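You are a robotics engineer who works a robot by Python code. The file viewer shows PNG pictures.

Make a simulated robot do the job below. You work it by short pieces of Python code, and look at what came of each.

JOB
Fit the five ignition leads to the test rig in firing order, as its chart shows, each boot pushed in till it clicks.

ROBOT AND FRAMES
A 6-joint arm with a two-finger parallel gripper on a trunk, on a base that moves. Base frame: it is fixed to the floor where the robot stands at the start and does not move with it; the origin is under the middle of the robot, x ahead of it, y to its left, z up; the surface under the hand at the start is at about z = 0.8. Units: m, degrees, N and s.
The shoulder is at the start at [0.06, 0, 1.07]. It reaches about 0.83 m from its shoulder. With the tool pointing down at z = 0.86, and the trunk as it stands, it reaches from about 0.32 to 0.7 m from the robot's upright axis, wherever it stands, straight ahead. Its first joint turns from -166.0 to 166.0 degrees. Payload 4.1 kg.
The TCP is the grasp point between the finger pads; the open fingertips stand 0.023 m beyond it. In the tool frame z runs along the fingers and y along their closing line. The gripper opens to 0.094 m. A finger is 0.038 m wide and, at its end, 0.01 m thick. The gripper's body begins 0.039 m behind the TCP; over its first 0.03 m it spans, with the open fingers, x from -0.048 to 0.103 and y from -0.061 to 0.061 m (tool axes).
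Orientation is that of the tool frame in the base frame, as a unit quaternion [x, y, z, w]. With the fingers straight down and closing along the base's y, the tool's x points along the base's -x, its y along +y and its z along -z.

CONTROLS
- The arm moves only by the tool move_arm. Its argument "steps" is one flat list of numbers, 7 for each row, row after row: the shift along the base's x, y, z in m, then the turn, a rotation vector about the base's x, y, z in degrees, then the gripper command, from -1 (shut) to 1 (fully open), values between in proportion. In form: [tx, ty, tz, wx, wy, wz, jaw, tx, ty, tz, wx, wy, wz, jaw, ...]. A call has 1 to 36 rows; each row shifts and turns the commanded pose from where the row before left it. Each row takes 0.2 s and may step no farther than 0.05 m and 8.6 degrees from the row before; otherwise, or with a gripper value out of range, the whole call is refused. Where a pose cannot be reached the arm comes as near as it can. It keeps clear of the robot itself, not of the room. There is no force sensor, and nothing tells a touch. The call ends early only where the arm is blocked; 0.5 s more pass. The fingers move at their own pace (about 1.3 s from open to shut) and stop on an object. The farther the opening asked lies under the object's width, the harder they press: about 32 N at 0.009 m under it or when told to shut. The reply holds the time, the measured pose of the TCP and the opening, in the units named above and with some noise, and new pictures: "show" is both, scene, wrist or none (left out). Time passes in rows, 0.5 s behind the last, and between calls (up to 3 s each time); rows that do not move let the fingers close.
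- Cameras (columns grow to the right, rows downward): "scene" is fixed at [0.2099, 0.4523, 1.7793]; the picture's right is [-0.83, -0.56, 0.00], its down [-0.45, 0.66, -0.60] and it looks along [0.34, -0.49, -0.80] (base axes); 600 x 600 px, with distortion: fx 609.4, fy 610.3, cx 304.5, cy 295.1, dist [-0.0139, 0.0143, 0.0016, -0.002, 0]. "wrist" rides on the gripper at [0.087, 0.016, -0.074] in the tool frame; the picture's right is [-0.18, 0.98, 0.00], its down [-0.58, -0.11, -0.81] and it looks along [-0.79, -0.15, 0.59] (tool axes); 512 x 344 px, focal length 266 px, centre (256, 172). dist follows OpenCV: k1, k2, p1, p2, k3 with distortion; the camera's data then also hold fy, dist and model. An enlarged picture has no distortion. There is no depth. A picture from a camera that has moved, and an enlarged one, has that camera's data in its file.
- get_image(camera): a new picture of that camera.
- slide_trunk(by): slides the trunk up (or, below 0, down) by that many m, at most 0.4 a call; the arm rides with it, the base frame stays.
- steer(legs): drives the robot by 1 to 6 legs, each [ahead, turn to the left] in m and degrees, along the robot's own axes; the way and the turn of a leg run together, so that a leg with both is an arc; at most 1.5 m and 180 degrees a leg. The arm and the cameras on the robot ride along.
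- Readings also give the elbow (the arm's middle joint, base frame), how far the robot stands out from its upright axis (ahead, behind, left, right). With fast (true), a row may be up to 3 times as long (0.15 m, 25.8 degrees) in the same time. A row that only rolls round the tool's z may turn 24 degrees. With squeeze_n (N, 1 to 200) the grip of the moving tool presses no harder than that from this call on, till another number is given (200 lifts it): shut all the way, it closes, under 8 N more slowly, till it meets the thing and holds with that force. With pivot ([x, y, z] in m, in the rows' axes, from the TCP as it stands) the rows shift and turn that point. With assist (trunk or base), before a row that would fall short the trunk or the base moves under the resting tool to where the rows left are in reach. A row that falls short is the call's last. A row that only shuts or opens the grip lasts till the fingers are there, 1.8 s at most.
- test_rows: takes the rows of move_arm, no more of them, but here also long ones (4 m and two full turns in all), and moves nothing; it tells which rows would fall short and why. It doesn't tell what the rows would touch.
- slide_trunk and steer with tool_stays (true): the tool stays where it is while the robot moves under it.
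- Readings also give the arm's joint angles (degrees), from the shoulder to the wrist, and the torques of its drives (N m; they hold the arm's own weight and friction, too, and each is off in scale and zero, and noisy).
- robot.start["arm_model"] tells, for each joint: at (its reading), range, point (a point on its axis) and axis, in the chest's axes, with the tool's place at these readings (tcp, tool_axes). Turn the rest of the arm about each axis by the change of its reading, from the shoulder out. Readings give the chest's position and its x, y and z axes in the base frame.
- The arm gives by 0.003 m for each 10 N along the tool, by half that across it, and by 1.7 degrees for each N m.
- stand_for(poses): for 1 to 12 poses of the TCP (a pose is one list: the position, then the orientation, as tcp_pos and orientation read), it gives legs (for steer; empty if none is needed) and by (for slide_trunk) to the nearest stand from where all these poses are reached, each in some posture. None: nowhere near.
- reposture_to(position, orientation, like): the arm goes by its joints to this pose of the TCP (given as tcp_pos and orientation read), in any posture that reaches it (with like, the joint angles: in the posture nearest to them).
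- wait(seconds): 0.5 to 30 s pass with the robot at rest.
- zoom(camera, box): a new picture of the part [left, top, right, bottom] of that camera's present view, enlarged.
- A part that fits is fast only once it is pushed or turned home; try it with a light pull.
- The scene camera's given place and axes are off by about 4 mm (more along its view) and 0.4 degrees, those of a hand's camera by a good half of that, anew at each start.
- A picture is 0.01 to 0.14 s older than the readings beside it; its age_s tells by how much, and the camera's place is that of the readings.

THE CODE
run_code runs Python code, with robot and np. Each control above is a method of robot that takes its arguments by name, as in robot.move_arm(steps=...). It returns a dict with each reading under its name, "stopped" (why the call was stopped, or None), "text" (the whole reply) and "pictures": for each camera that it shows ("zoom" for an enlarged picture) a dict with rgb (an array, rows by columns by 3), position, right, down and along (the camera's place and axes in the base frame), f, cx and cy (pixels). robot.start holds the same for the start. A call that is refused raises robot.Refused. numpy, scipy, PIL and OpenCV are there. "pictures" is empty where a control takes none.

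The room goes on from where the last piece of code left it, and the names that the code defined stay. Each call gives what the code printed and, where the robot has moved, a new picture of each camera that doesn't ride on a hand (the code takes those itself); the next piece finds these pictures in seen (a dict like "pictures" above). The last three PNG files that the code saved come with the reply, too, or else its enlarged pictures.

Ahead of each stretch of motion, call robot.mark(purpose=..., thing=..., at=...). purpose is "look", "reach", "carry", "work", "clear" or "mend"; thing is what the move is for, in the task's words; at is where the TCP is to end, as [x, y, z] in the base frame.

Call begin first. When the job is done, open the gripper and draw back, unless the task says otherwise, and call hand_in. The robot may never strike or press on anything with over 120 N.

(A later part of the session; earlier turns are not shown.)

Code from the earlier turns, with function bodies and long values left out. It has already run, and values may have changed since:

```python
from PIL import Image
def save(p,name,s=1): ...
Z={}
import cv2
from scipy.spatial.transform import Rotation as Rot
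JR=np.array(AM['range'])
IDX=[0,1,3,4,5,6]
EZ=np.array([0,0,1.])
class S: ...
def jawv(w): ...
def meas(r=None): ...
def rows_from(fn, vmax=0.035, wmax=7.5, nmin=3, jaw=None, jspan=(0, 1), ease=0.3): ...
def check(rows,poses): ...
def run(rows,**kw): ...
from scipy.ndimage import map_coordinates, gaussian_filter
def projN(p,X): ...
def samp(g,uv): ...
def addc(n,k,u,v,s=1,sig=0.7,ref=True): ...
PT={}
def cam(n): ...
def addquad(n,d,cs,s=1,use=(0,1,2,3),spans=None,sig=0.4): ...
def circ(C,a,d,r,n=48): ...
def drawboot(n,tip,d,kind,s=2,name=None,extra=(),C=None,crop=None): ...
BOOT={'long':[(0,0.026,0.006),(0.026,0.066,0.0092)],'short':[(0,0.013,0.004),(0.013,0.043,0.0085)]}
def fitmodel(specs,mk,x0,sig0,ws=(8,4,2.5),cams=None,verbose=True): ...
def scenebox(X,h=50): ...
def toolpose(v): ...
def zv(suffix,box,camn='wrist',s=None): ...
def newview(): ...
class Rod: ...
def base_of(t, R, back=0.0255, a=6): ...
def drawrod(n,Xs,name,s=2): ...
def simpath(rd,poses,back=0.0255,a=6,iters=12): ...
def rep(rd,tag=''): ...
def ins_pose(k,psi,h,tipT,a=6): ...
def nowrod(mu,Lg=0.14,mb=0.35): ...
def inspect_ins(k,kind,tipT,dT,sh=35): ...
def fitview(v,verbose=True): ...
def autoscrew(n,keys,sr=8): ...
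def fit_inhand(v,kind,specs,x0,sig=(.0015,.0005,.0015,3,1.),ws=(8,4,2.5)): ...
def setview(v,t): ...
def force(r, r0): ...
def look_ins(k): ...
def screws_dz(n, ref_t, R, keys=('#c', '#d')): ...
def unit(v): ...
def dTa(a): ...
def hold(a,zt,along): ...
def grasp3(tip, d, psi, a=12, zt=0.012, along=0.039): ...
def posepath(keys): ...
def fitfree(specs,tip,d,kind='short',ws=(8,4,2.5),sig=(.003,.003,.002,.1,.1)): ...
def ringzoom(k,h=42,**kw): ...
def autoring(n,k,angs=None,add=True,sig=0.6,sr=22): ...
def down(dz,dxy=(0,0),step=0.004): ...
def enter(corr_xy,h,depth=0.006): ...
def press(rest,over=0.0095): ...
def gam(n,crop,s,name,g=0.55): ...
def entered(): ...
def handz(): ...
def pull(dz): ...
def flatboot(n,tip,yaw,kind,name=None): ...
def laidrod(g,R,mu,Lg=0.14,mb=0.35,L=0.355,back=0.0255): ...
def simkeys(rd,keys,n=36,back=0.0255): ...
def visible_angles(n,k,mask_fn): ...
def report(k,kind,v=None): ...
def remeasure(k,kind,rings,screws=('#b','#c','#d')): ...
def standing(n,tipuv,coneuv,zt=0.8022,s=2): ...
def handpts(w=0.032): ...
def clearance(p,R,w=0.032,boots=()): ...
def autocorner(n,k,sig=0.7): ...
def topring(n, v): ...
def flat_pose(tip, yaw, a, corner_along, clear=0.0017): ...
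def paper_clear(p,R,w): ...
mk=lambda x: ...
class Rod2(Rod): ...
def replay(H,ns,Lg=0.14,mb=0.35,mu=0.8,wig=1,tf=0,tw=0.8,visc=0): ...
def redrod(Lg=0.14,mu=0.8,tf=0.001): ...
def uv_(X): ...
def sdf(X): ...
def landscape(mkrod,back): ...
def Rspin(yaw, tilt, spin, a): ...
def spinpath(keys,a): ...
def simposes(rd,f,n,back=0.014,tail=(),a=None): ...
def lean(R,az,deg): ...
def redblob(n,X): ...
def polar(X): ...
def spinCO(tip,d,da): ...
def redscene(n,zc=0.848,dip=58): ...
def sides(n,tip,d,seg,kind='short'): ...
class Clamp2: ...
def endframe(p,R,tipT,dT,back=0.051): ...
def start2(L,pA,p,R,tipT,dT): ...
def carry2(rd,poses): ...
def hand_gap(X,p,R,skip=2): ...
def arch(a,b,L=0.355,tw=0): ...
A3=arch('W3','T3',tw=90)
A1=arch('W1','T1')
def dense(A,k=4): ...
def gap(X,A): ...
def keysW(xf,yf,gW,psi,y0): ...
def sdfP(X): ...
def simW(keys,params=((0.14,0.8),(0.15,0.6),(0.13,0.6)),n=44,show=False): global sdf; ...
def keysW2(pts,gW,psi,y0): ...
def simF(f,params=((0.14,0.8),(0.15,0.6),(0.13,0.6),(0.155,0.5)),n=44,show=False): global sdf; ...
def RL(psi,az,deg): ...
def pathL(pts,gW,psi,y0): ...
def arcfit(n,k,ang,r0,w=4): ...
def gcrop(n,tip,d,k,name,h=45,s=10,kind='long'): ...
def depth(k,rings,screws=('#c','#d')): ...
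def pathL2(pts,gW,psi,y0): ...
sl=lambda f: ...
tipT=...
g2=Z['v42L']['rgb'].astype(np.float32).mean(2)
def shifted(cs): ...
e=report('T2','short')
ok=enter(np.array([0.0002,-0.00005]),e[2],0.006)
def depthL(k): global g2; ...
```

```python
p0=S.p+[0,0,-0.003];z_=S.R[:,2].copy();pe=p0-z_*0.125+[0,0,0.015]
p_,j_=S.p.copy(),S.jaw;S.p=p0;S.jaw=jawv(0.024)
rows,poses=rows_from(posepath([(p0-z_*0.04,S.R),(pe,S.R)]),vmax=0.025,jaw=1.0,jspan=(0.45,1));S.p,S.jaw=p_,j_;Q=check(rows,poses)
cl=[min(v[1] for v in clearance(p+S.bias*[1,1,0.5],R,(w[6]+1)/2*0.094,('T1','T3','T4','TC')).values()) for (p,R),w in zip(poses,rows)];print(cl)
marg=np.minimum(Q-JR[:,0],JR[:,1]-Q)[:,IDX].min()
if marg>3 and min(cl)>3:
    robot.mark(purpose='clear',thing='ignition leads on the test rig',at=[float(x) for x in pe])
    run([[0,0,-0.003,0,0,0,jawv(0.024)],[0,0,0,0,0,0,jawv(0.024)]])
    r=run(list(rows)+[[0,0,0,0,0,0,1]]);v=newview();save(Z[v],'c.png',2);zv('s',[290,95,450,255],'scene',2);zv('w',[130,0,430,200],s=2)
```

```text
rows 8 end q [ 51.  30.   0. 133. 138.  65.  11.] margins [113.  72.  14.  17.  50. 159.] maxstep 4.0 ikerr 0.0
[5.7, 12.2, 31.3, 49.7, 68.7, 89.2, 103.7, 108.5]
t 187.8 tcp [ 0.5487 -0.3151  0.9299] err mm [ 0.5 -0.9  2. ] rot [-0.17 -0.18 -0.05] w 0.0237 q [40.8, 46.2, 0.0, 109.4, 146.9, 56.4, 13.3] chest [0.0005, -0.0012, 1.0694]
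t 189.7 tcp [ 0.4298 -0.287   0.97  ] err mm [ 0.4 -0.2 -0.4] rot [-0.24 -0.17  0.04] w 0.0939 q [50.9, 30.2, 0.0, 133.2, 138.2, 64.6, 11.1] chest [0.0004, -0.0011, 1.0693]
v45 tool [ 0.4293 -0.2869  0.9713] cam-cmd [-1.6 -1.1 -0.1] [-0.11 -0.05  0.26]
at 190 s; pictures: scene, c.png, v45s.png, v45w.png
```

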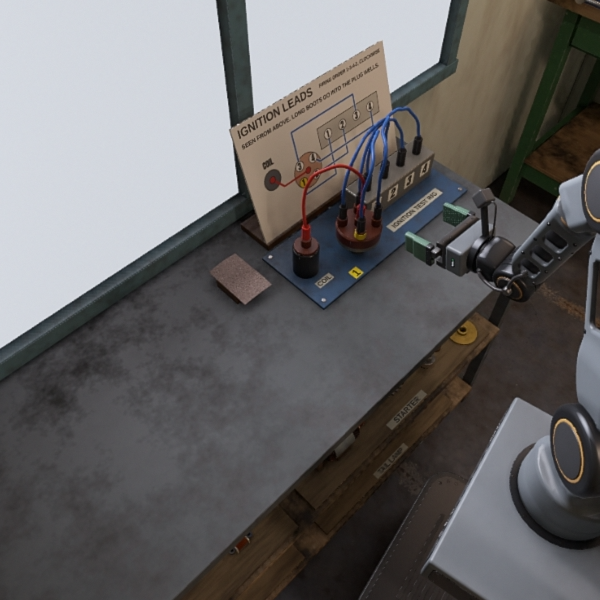

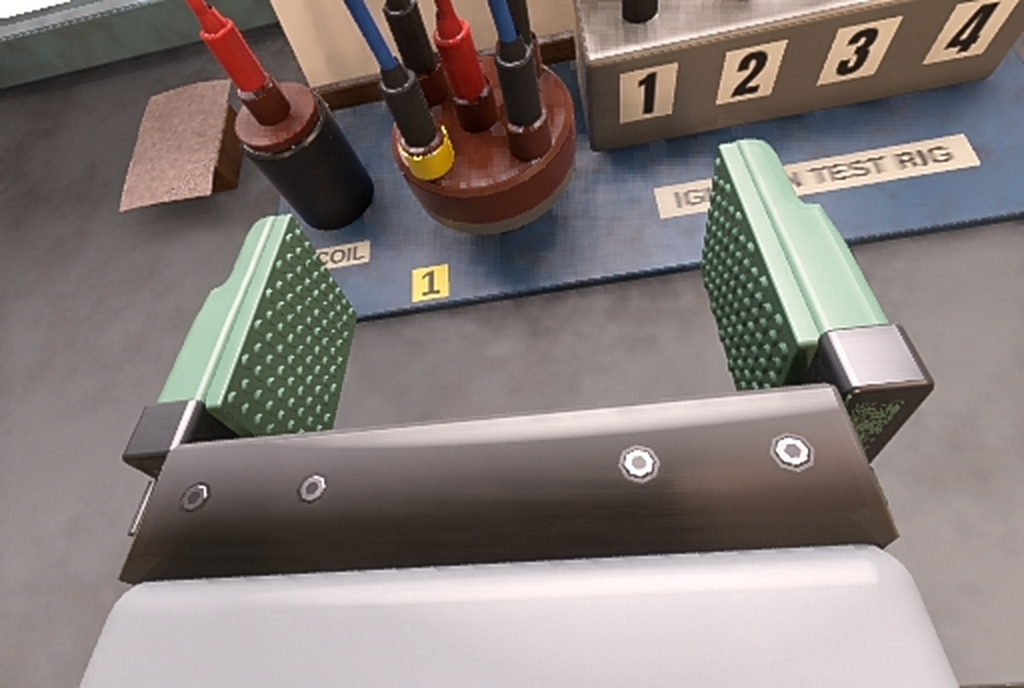

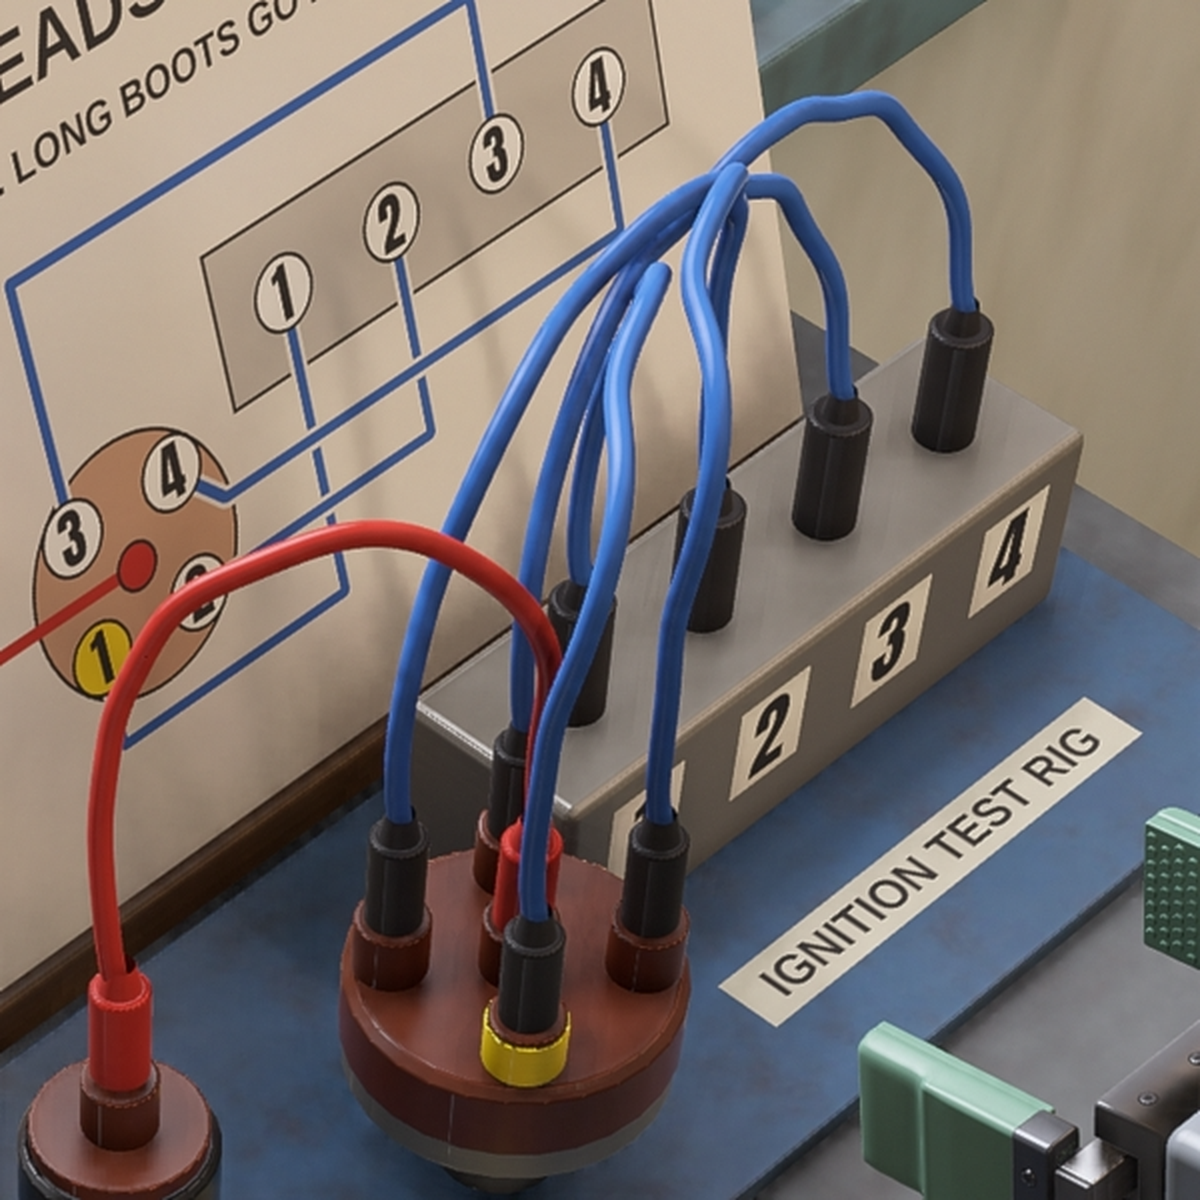

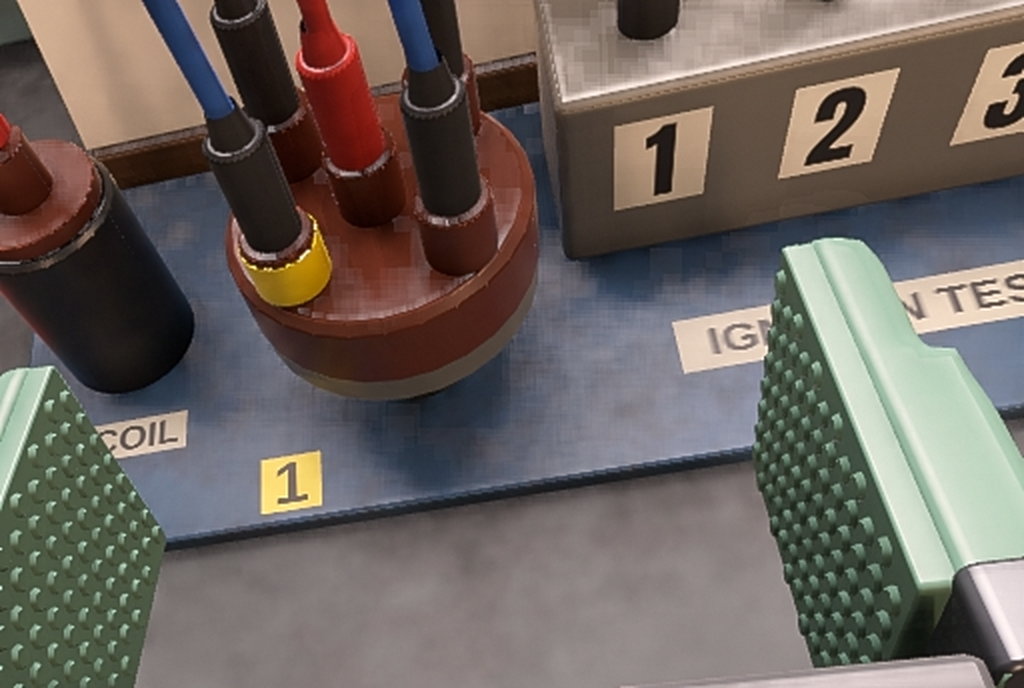

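```python
def seated_overlay(suffix,box,keys,name):
    n=zv(suffix,box,'scene');C=cam(n);s=2;im=cv2.resize((255*(Z[n]['rgb']/255.)**0.6).astype(np.uint8),None,fx=s,fy=s,interpolation=cv2.INTER_CUBIC)
    for k in keys:
        h,r_=(0.040,0.0094) if k[0]=='W' else (0.0297,0.008)
        for z in (0.0005,h-0.0007): cv2.polylines(im,[((circ(C,PT[k]+EZ*z,EZ,r_)*s-.5)*16).astype(np.int32)],False,(255,255,0),1,cv2.LINE_AA,4)
    Image.fromarray(im).save(name)
seated_overlay('A',[297,180,387,270],['CO','T1','T2','T3','T4','TC'],'a.png');seated_overlay('B',[356,126,428,198],['W1','W2','W3','W4'],'b.png')
a_=robot.start['pictures']['scene']['rgb'];b_=robot.get_image(camera='scene')['pictures']['scene']['rgb'];Image.fromarray(np.hstack([a_,b_])).save('c.png')
```

```text
at 190 s; pictures: a.png, b.png, c.png
```

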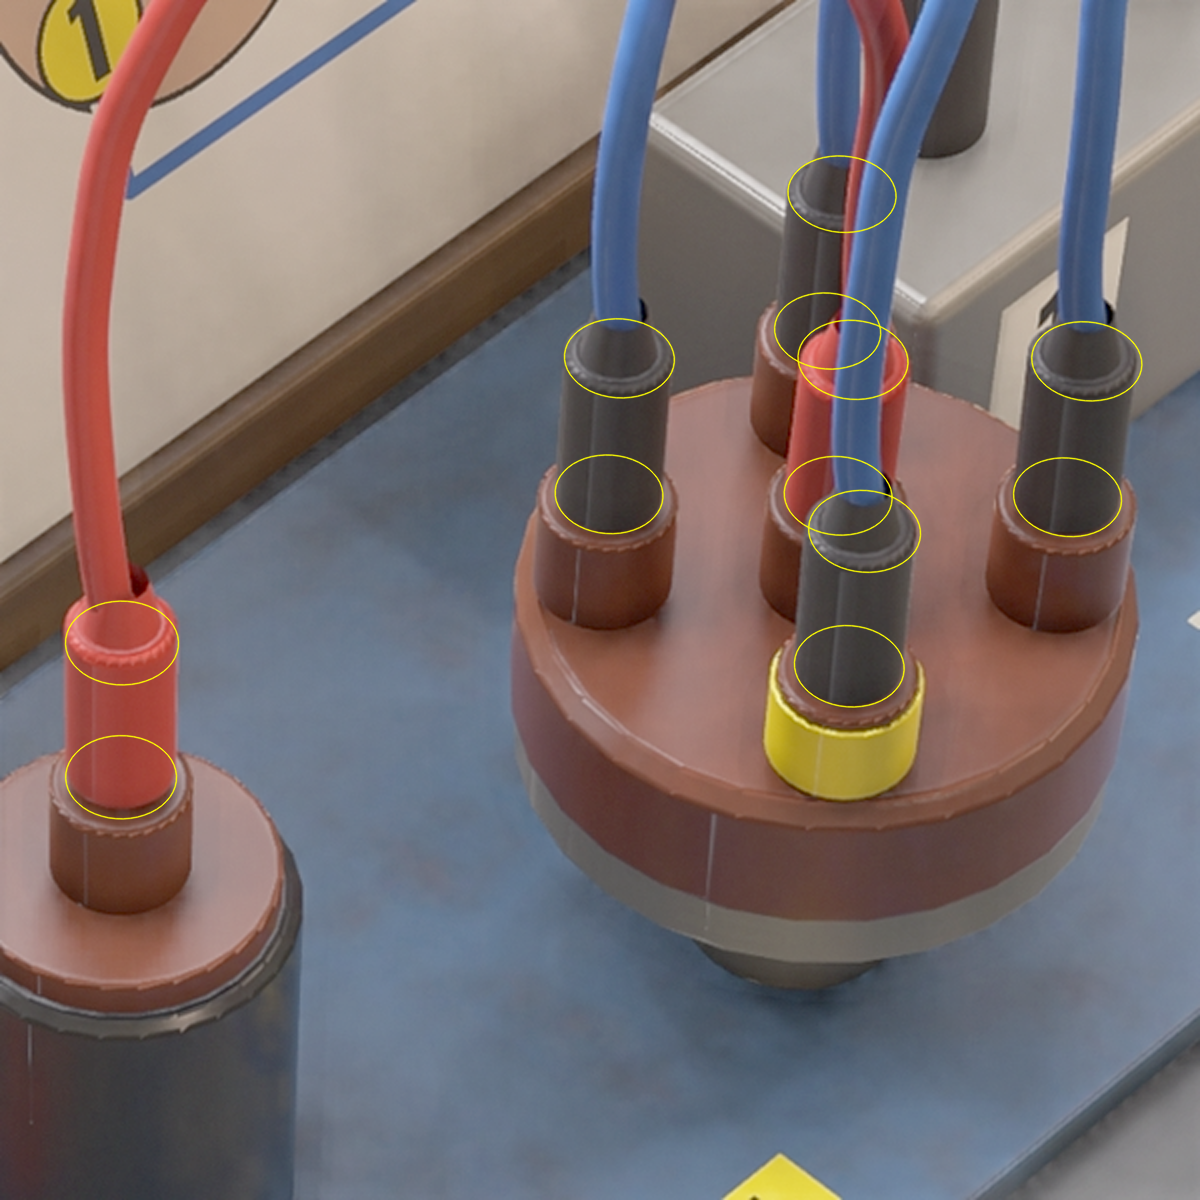

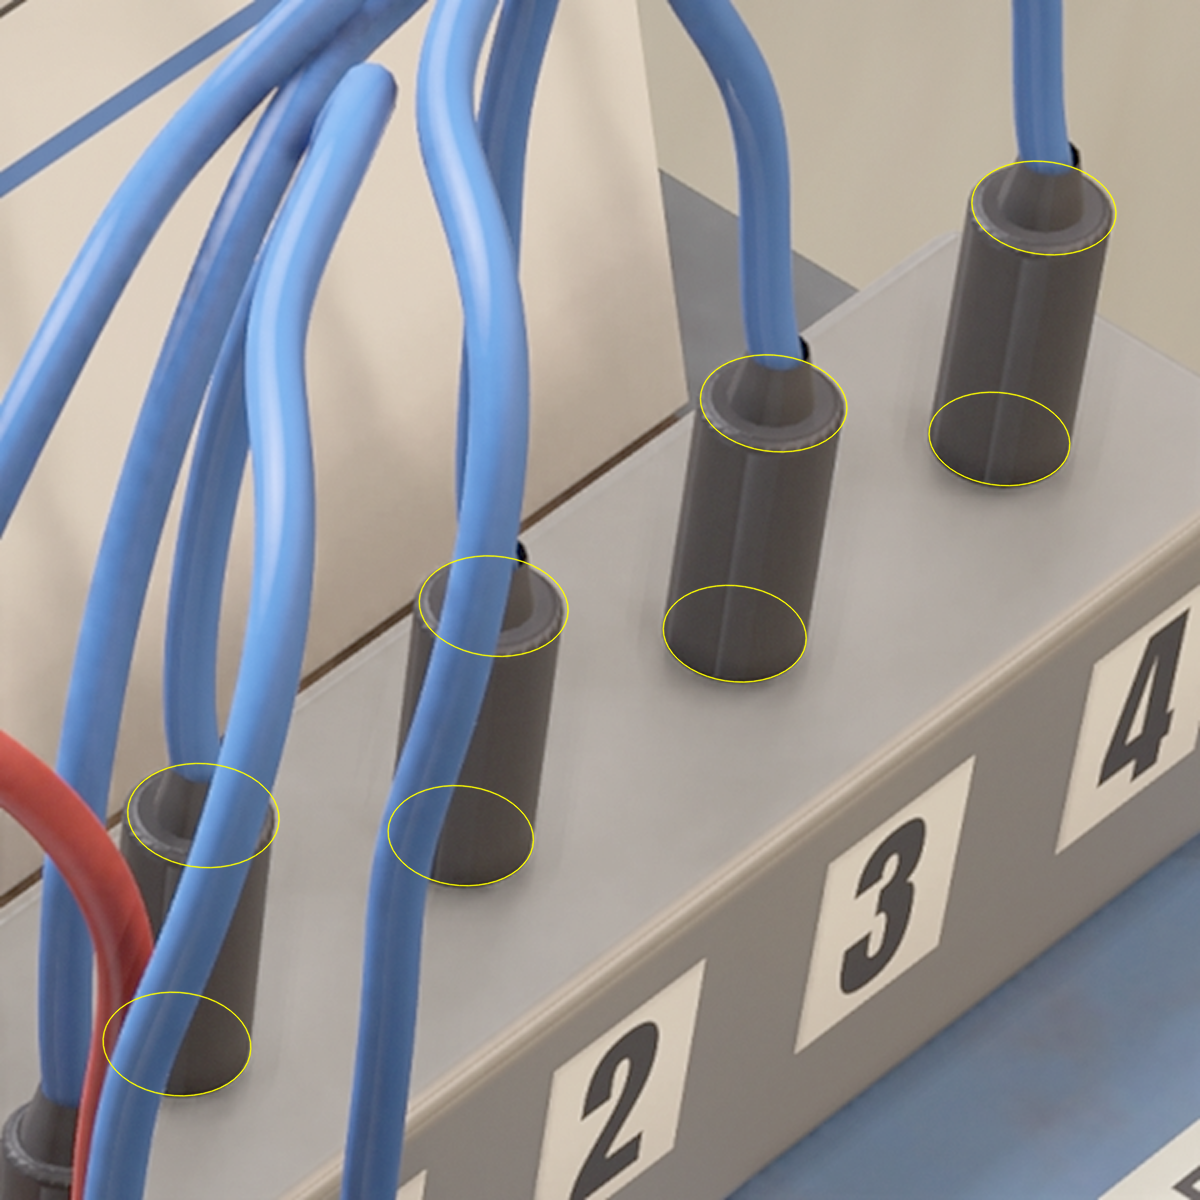

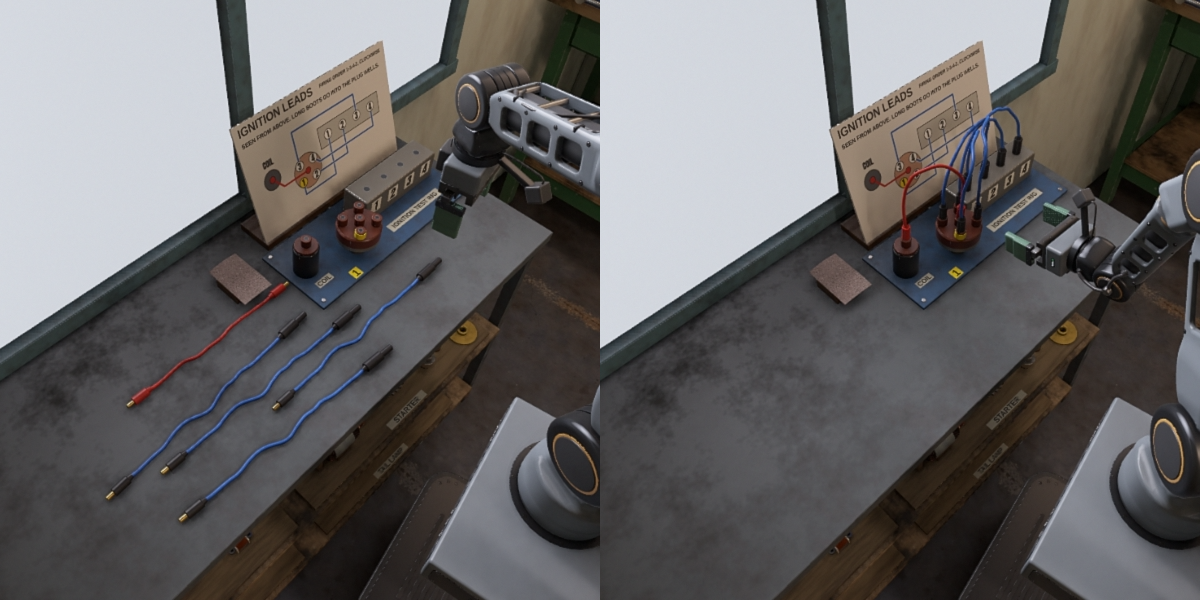

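```python
n=zv('D',scenebox(PT['CO']+EZ*0.012,22),'scene');n2=zv('E',scenebox(PT['T3']+EZ*0.012,22),'scene')
G=lambda im:(255*(im/255.)**0.6).astype(np.uint8)
Image.fromarray(np.hstack([G(Z[n]['rgb']),G(Z[n2]['rgb'])])).resize((1800,900),Image.LANCZOS).save('a.png')
u,w=projN(cam('v45'),PT['CO']+EZ*0.008);zv('F',[u-45,max(0,w-30),u+45,max(0,w-30)+60]);drawboot('v45F',PT['CO']-EZ*0.0138,-EZ,'short',2,'b.png')
Image.fromarray(np.hstack([cv2.resize(Z[k]['rgb'][470:590,20:100],None,fx=4,fy=4,interpolation=cv2.INTER_CUBIC) for k in ('v28s','v35s','v39s','v45s')])).save('c.png')
```

```text
at 190 s; pictures: a.png, b.png, c.png
```

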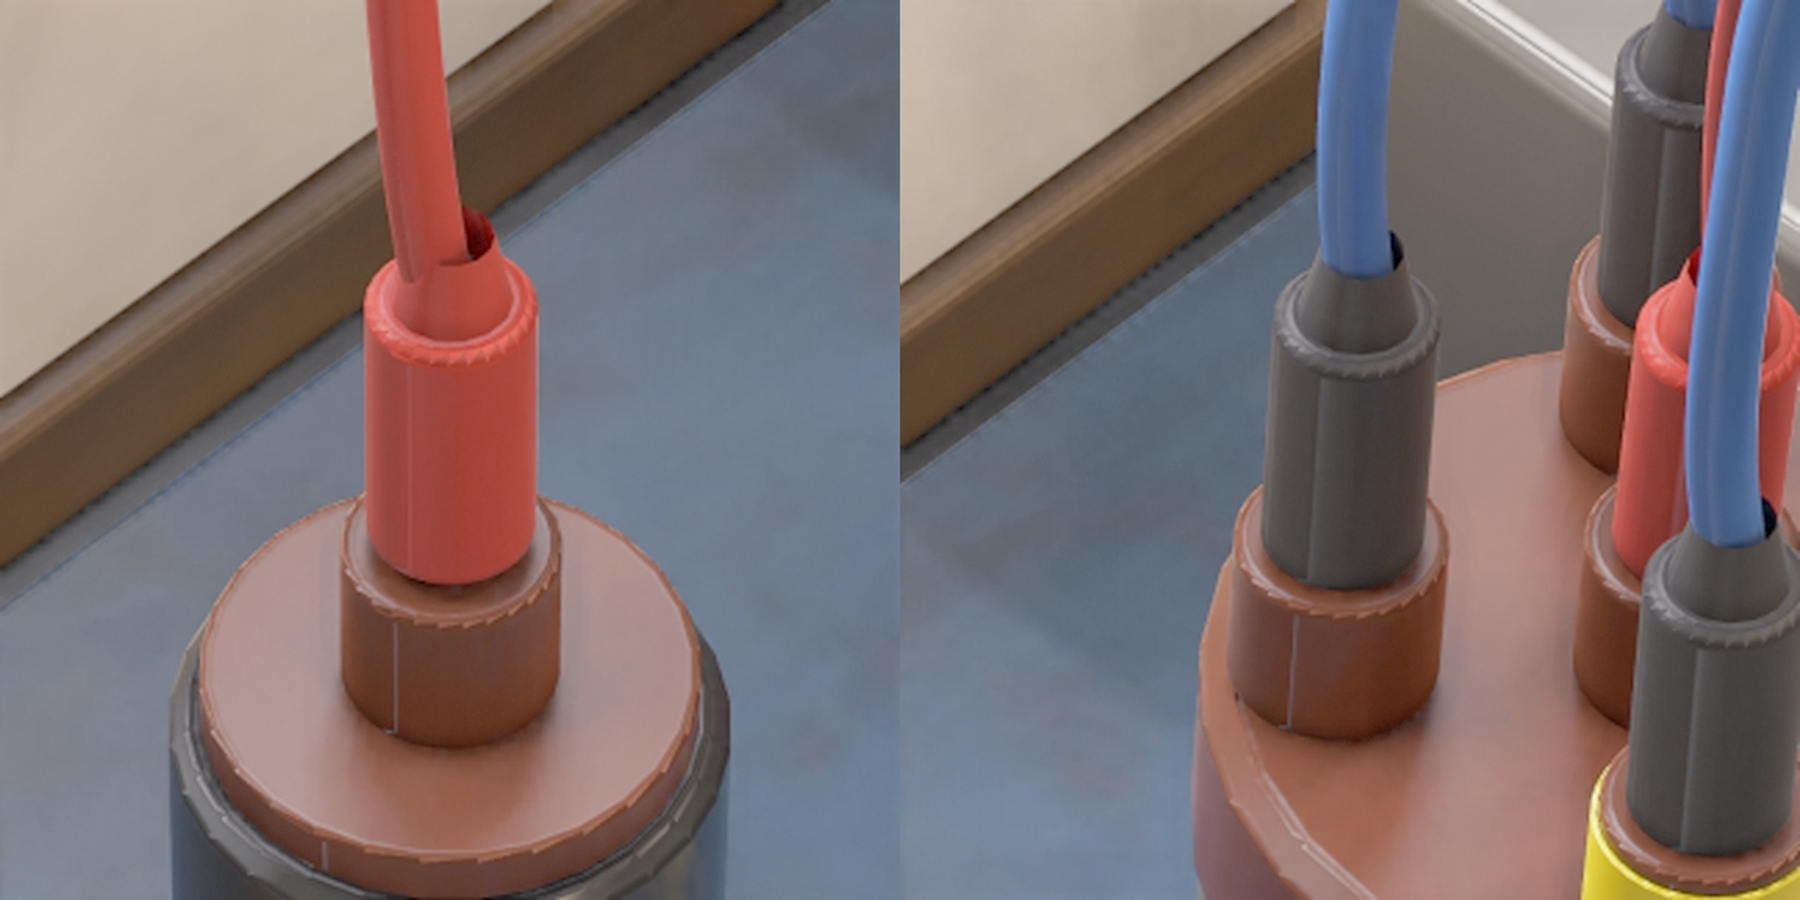

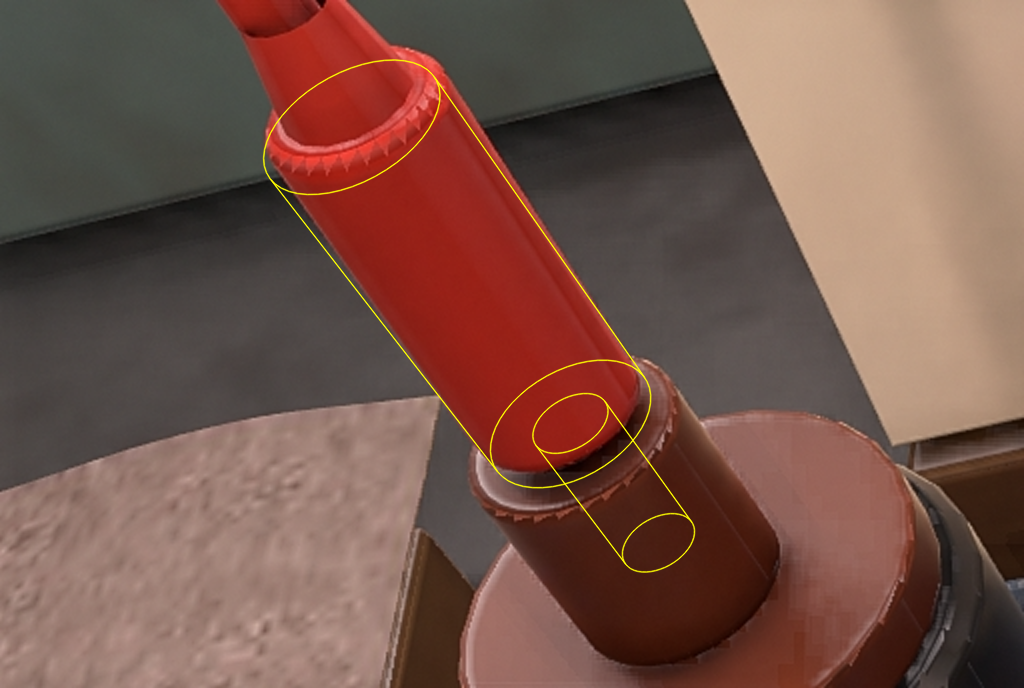

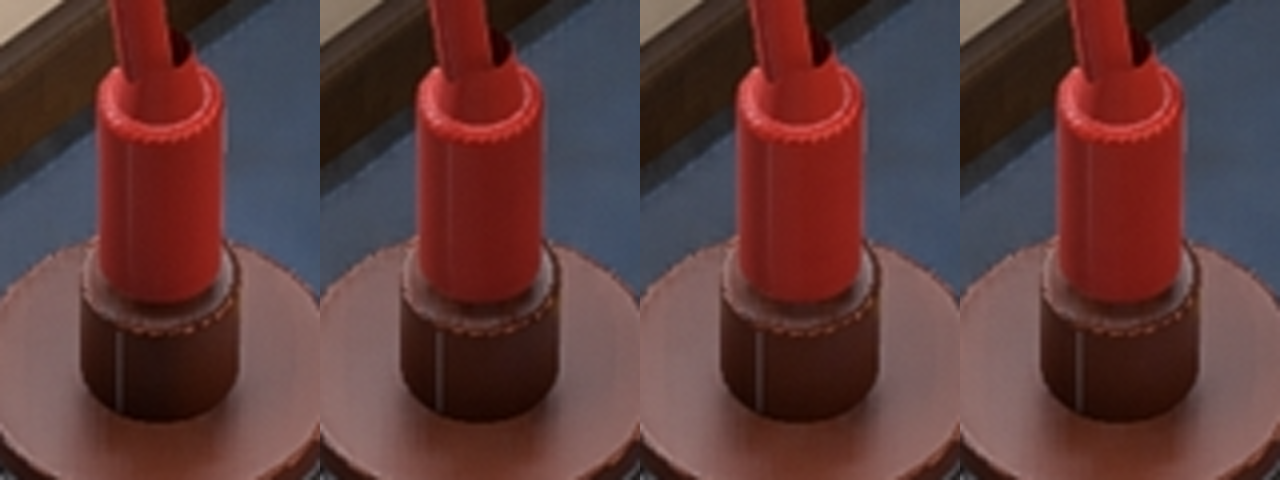

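```python
n='v45D';mk=lambda x:(PT['CO']+EZ*(x[0]-0.0138),-EZ,BOOT['short'])
spc=[('rim',1,0,-60,60,0.001),('rim',1,1,100,125,0.0007),('rim',1,1,235,260,0.0007)]
hCO=fitmodel({n:spc},mk,[0.0023],[0.003],ws=(6,3))[0]
mk=lambda x:(PT['T3']+EZ*(x[0]-0.0138),-EZ,BOOT['short']);hT3=fitmodel({'v45E':spc},mk,[0.0],[0.003],ws=(6,3))[0];print('proud mm',hCO*1000,hT3*1000)
qn=np.array(S.last['joint angles'],float);A2=arch('W2','T2');ARr=arch('TC','CO',0.295)
S.bias=np.array([0.0008,-0.0003,0.0012])
for ps in (-4,0,4):
    g,Rg=ins_pose('CO',ps,-0.0138+0.0023,hold(11,0.013,0.039),11);g=g-S.bias
    sl=lambda f:Rot.from_rotvec(f*Rot.from_matrix(Rg@S.R.T).as_rotvec()).as_matrix()@S.R
    rows,poses=rows_from(posepath([((0.485,-0.218,0.957),sl(0.75)),(g-Rg[:,2]*0.07,Rg),(g-Rg[:,2]*0.03,Rg),(g,Rg)]),vmax=0.03,jaw=jawv(0.032),jspan=(0,0.6));check(rows,poses)
    print(ps,[min(v[1] for v in clearance(p+S.bias,R,(w[6]+1)/2*0.094,('T1','T2','T3','T4','TC')).values()) for (p,R),w in zip(poses,rows)],clearance(g+S.bias-EZ*0.003,Rg,0.032,('T1','T3','TC')))
    print('  ',[min(min(hand_gap(A,p+S.bias,R,1).values()) for A in (A1,A2,A3)) for p,R in poses],hand_gap(ARr,g+S.bias,Rg))
```

```text
fit [0.0023] med|res| 2.48 sd [0.0001]
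fit [-0.0007] med|res| 2.85 sd [0.0001]
proud mm 2.3228932303309153 -0.6773444063760243
rows 12 end q [ 24.  48.   0. 106. 156.  55.  11.] margins [113.  70.  13.   8.  48. 161.] maxstep 6.0 ikerr 0.0
-4 [107.1, 104.0, 93.2, 78.7, 58.7, 45.4, 44.9, 45.3, 31.1, 13.9, 9.4, 9.3] {'fingers': ('COt', 7.2), 'body': ('bootT1', 25.3), 'cam': ('bootT1', 89.9), 'wrist': ('bootT1', 38.2)}
   [104, 100, 91, 76, 62, 55, 57, 52, 34, 30, 29, 30] {'fingers': 22, 'body': 44, 'cam': 31, 'wrist': 70}
rows 12 end q [ 26.  49.   0. 105. 149.  56.  14.] margins [113.  69.  13.  15.  48. 158.] maxstep 5.0 ikerr 0.0
0 [107.3, 104.9, 93.0, 78.6, 57.6, 42.9, 41.1, 39.4, 25.9, 13.8, 9.4, 9.4] {'fingers': ('COt', 7.2), 'body': ('bootT1', 20.2), 'cam': ('bootT1', 88.4), 'wrist': ('bootT1', 30.7)}
   [104, 100, 92, 76, 62, 53, 54, 44, 27, 25, 24, 25] {'fingers': 22, 'body': 44, 'cam': 27, 'wrist': 63}
rows 12 end q [ 27.  49.   0. 103. 142.  56.  17.] margins [113.  69.  13.  22.  48. 155.] maxstep 5.0 ikerr 0.0
4 [107.5, 105.2, 92.8, 78.5, 56.6, 39.8, 36.1, 33.8, 18.5, 13.8, 9.4, 9.4] {'fingers': ('COt', 7.2), 'body': ('bootT1', 14.8), 'cam': ('bootT1', 87.2), 'wrist': ('bootT1', 23.1)}
   [104, 100, 92, 77, 62, 51, 49, 36, 20, 19, 19, 19] {'fingers': 22, 'body': 44, 'cam': 24, 'wrist': 55}
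at 190 s; pictures: none, as the robot has not moved
```

```python
psi=-2;aR=11;tipT=hold(11,0.013,0.039);dT=dTa(11)
g,Rg=ins_pose('CO',psi,-0.0138+0.0028,tipT,11);g=g-S.bias
sl=lambda f:Rot.from_rotvec(f*Rot.from_matrix(Rg@S.R.T).as_rotvec()).as_matrix()@S.R
rows,poses=rows_from(posepath([((0.485,-0.218,0.957),sl(0.75)),(g-Rg[:,2]*0.07,Rg),(g-Rg[:,2]*0.03,Rg),(g,Rg)]),vmax=0.03,jaw=jawv(0.032),jspan=(0,0.6));check(rows,poses)
robot.mark(purpose='mend',thing='red ignition lead boot standing proud in the coil',at=[float(x) for x in g])
r=run(rows);rfree=r;v=newview();zv('h',[190,85,340,205]);zv('t',scenebox(PT['CO']+EZ*0.02),'scene')
tipC=PT['CO']+EZ*(-0.0138+0.0028);drawboot(v+'h',tipC,-EZ,'short',2,'a.png');save(Z[v+'t'],'b.png',2)
```

```text
rows 12 end q [ 25.  48.   0. 106. 152.  55.  12.] margins [113.  70.  13.  12.  48. 160.] maxstep 6.0 ikerr 0.0
t 192.7 tcp [ 0.6318 -0.1905  0.9295] err mm [-0.7 -0.1 -0.6] rot [-0.01  0.03  0.21] w 0.0321 q [24.9, 48.4, 0.0, 105.3, 152.0, 55.2, 12.3] chest [0.0005, -0.0012, 1.0693]
v46 tool [ 0.6317 -0.1909  0.9307] cam-cmd [-3.5 -1.5  1.3] [0.08 0.1  0.21]
at 193 s; pictures: scene, a.png, b.png
```

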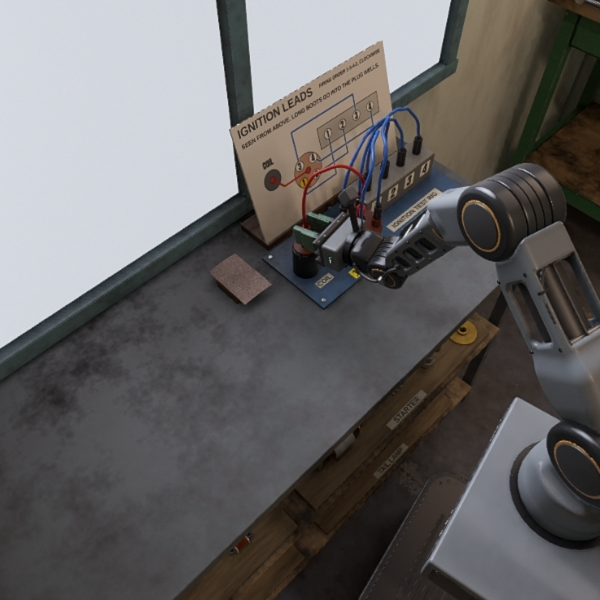

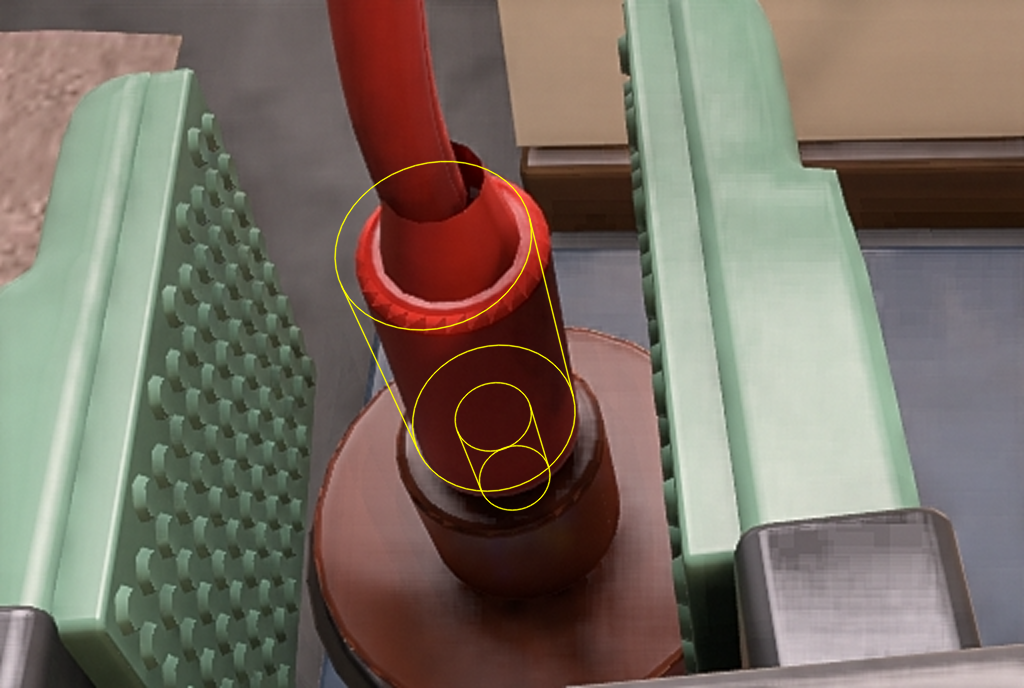

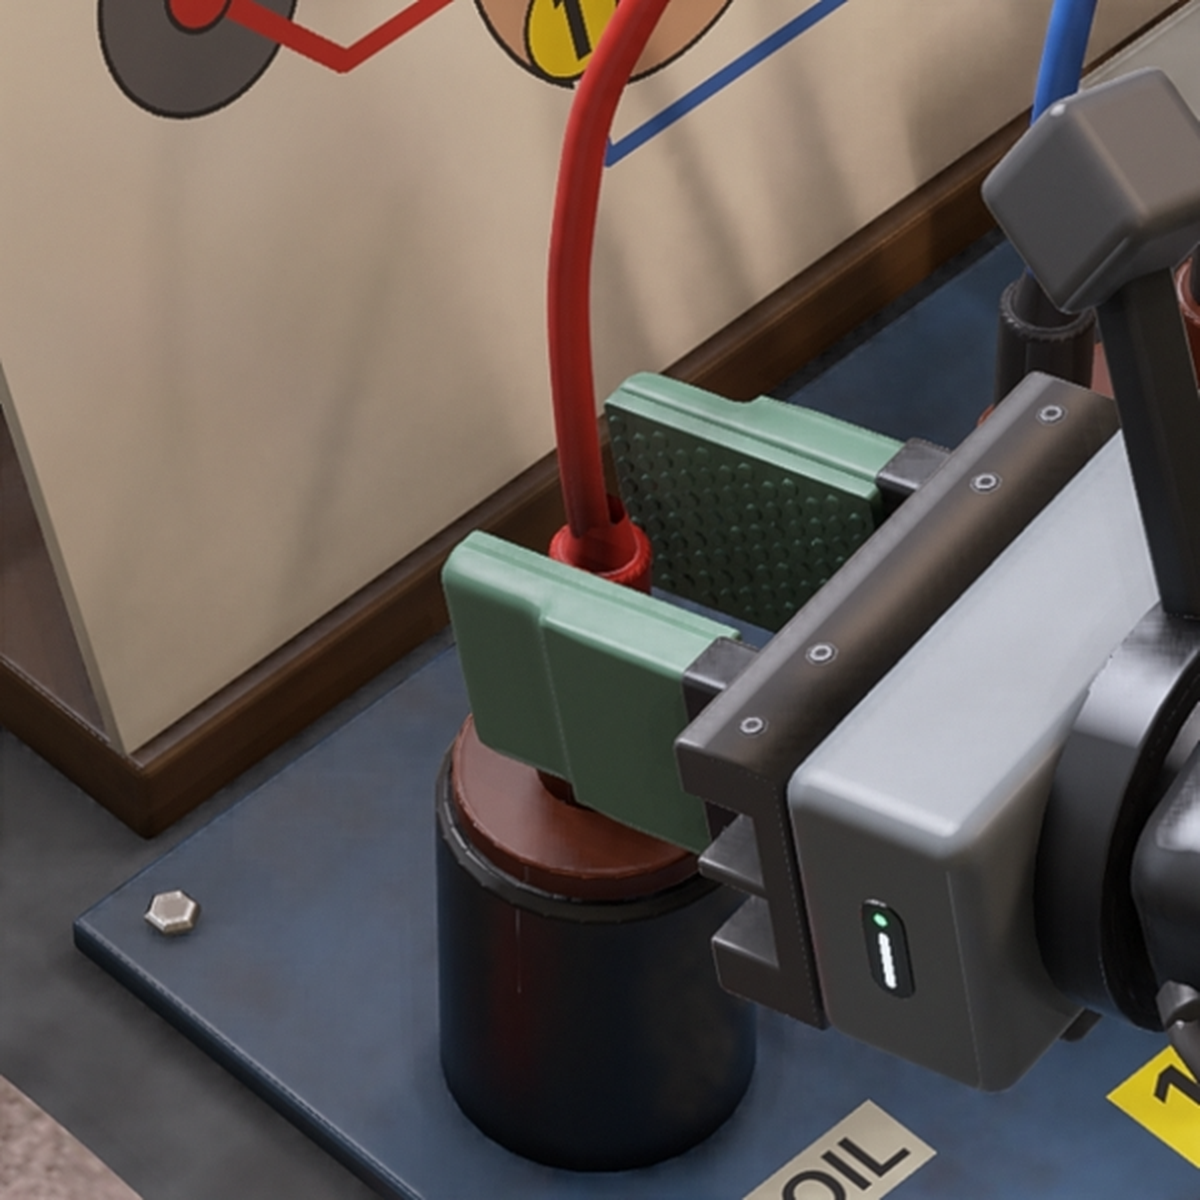

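```python
v='v46'
for k,(u,w) in {'#a':(1050,413),'#b':(985,482),'#c':(821,653),'#d':(752,725)}.items(): addc('v46t',k,u,w,2,0.7,False)
fitview(v);t,R=toolpose(v);S.bias=t-S.p;loc=R.T@(PT['CO']+EZ*0.015-t);print('socket axis in tool',loc*1000)
dy=R[:,1]*float(np.clip(loc[1],-0.001,0.001))
robot.mark(purpose='work',thing='press the red boot home in the coil',at=[float(x) for x in S.p-EZ*0.003])
r=run([[dy[0],dy[1],0,0,0,0,-1],[0,0,0,0,0,0,-1]]);print('F after grip',force(r,rfree).round(1))
v=newview();zv('h',[190,85,340,205],s=2);z0=handz();print(z0)
press(0.003,0.008);print(handz());v=newview();zv('h',[190,85,340,205],s=2)
```

```text
view v46 [ 0.69 -0.05  0.11] [0.01 0.   0.01] res [ 0.8 -0.3  0.1 -0.3 -0.1  0.2 -0.7  0.6] true-cmd [-0.1  -0.6   0.69]
socket axis in tool [-12.0563  -0.2549  16.2783]
t 193.9 tcp [ 0.632  -0.1904  0.932 ] err mm [-0.5 -0.3  1.9] rot [ 0.15 -0.04  0.19] w 0.0146 q [24.9, 48.3, 0.0, 105.3, 152.0, 55.1, 12.4] chest [0.0005, -0.0012, 1.0693]
F after grip [ 2.8 -0.6 -2.2]
v47 tool [ 0.6318 -0.1908  0.9315] cam-cmd [-1.9 -1.5  1.6] [0.21 0.01 0.15]
0.9326260477000469
t 194.8 tcp [ 0.632  -0.1888  0.9294] err mm [-0.8  1.3 10.3] rot [-0.12 -1.02  0.14] w 0.0145 q [24.9, 49.3, 0.0, 104.9, 152.4, 56.4, 11.7] chest [-0.0017, 0.0001, 1.0698]
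pressed F [  7.6  -1.6 -22. ] lag mm 9.6 over 8.0
0.9313335978314239
v48 tool [ 0.6315 -0.1903  0.9255] cam-cmd [-3.8 -1.8 10. ] [-0.09 -0.92  0.2 ]
at 195 s; pictures: scene, v47h.png, v48h.png
```

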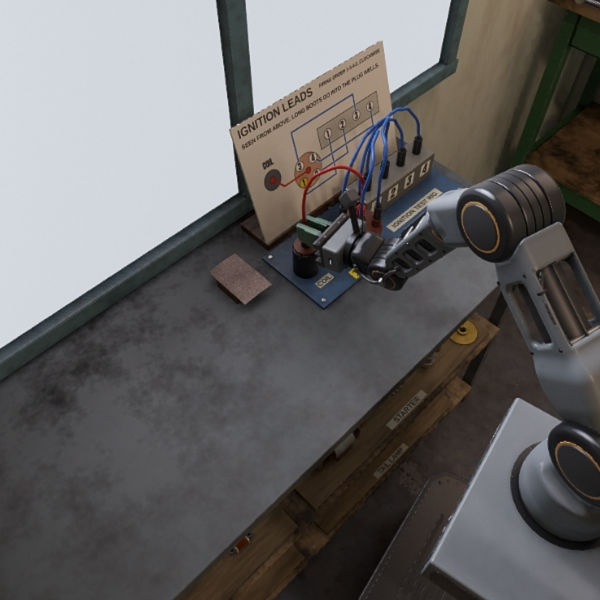

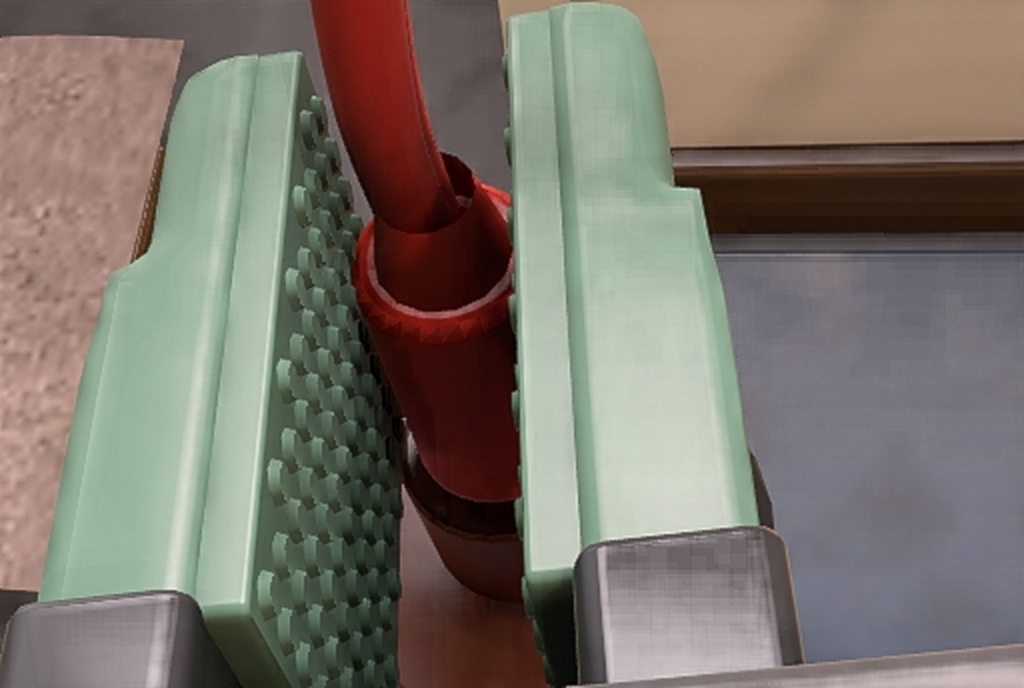

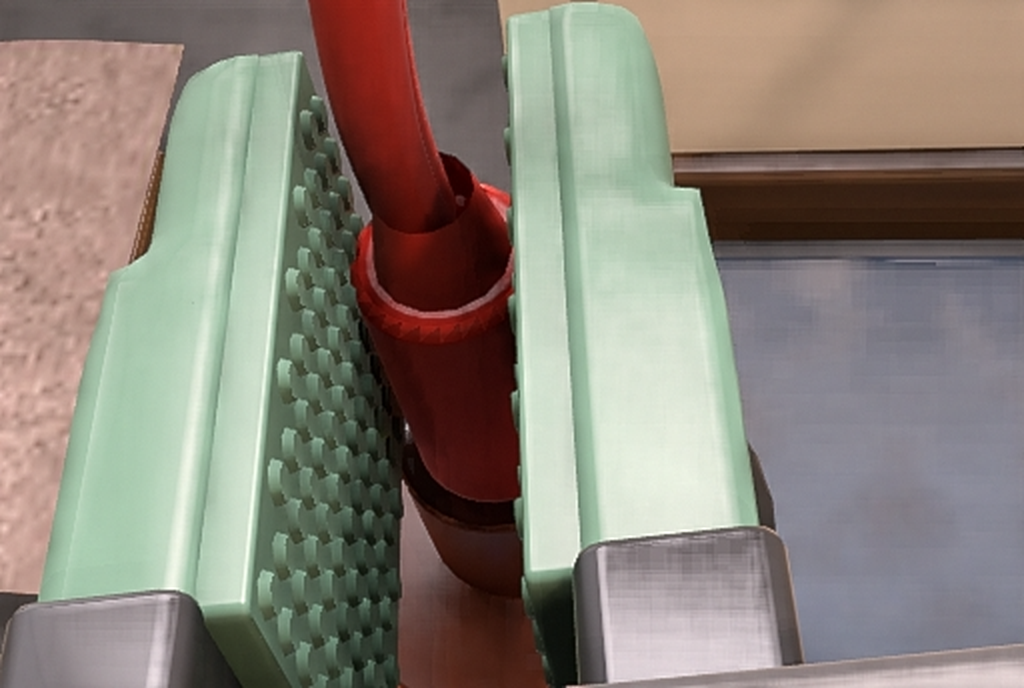

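```python
print([k for k in Z if k.startswith(('v47','v48','v46'))])
na=[k for k in Z if k.startswith('v47z')][0];nb=[k for k in Z if k.startswith('v47z')][-1];print(na,nb)
def crop_at(n,X,h=70):
    u,w=projN(cam(n),X);M=np.float32([[6,0,-6*(u-h)],[0,6,-6*(w-h)]]);return cv2.warpAffine(G(Z[n]['rgb']),M,(12*h,12*h),flags=cv2.INTER_CUBIC)
X=PT['CO']+EZ*0.035;ia,ib=crop_at(na,X),crop_at(nb,X);Image.fromarray(np.hstack([ia,ib])).save('a.png')
print('px per mm of height',(projN(cam(na),X+EZ*0.001)-projN(cam(na),X))*6)
ims=[]
for n in ('v48h','v43u%d'%0,):
    pass
ku=[k for k in Z if 'u' in k and k[0]=='v'];print(ku[-8:])
```

```text
['v46', 'v46h', 'v46t', 'v47', 'v47h', 'v47z86', 'v47z87', 'v48', 'v48h']
v47z86 v47z87
px per mm of height [  0.0866 -13.1144]
['v30u59', 'v30u60', 'v33u66', 'v35u67', 'v38u73', 'v38u74', 'v42u81', 'v44u82']
at 195 s; pictures: a.png
```

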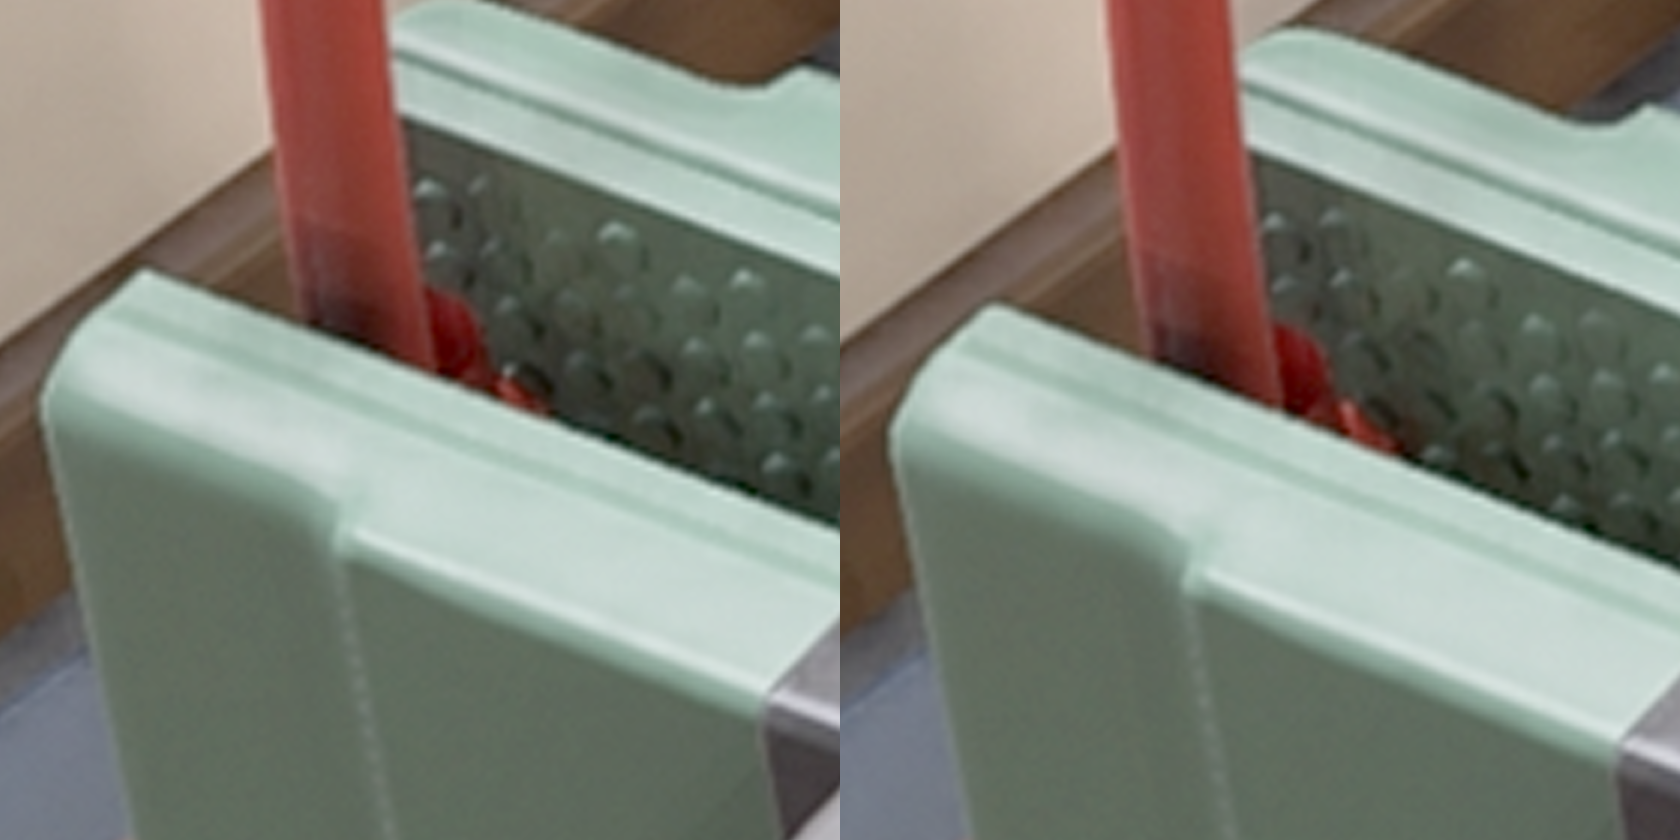

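```python
robot.mark(purpose='work',thing='light pull on the red boot in the coil',at=[float(x) for x in S.p+[0,0,0.0115]])
pull(0.0115);print('lag',(meas()[0]-S.p-S.bias)*1000)
n1=zv('p1',scenebox(PT['CO']+EZ*0.03),'scene');zv('h1',[190,85,340,205],s=2)
r=run([[0,0,-0.0045,0,0,0,-1]]);print('F',force(r,rfree).round(1));n2=zv('p2',scenebox(PT['CO']+EZ*0.03),'scene')
Image.fromarray(np.hstack([ib,crop_at(n1,X),crop_at(n2,X)])).resize((1890,630),Image.LANCZOS).save('a.png')
```

```text
t 195.6 tcp [ 0.6308 -0.1898  0.9283] err mm [-1.7  0.3 -2.3] rot [-0.01  0.2   0.21] w 0.0145 q [24.9, 48.5, 0.0, 105.3, 152.0, 55.1, 12.2] chest [0.0003, -0.0004, 1.0687]
pull F [ 4.8 -1.5  0.5]
lag [-1.6004  0.9061 -3.0216]
t 196.1 tcp [ 0.6308 -0.1898  0.9283] err mm [-1.7  0.3  2.2] rot [0.09 0.03 0.44] w 0.0145 q [24.9, 48.7, 0.0, 105.1, 151.9, 55.2, 12.3] chest [0.0001, 0.0004, 1.0704]
F [ 10.1  -3.5 -10.8]
at 196 s; pictures: scene, v48h1.png, a.png
```

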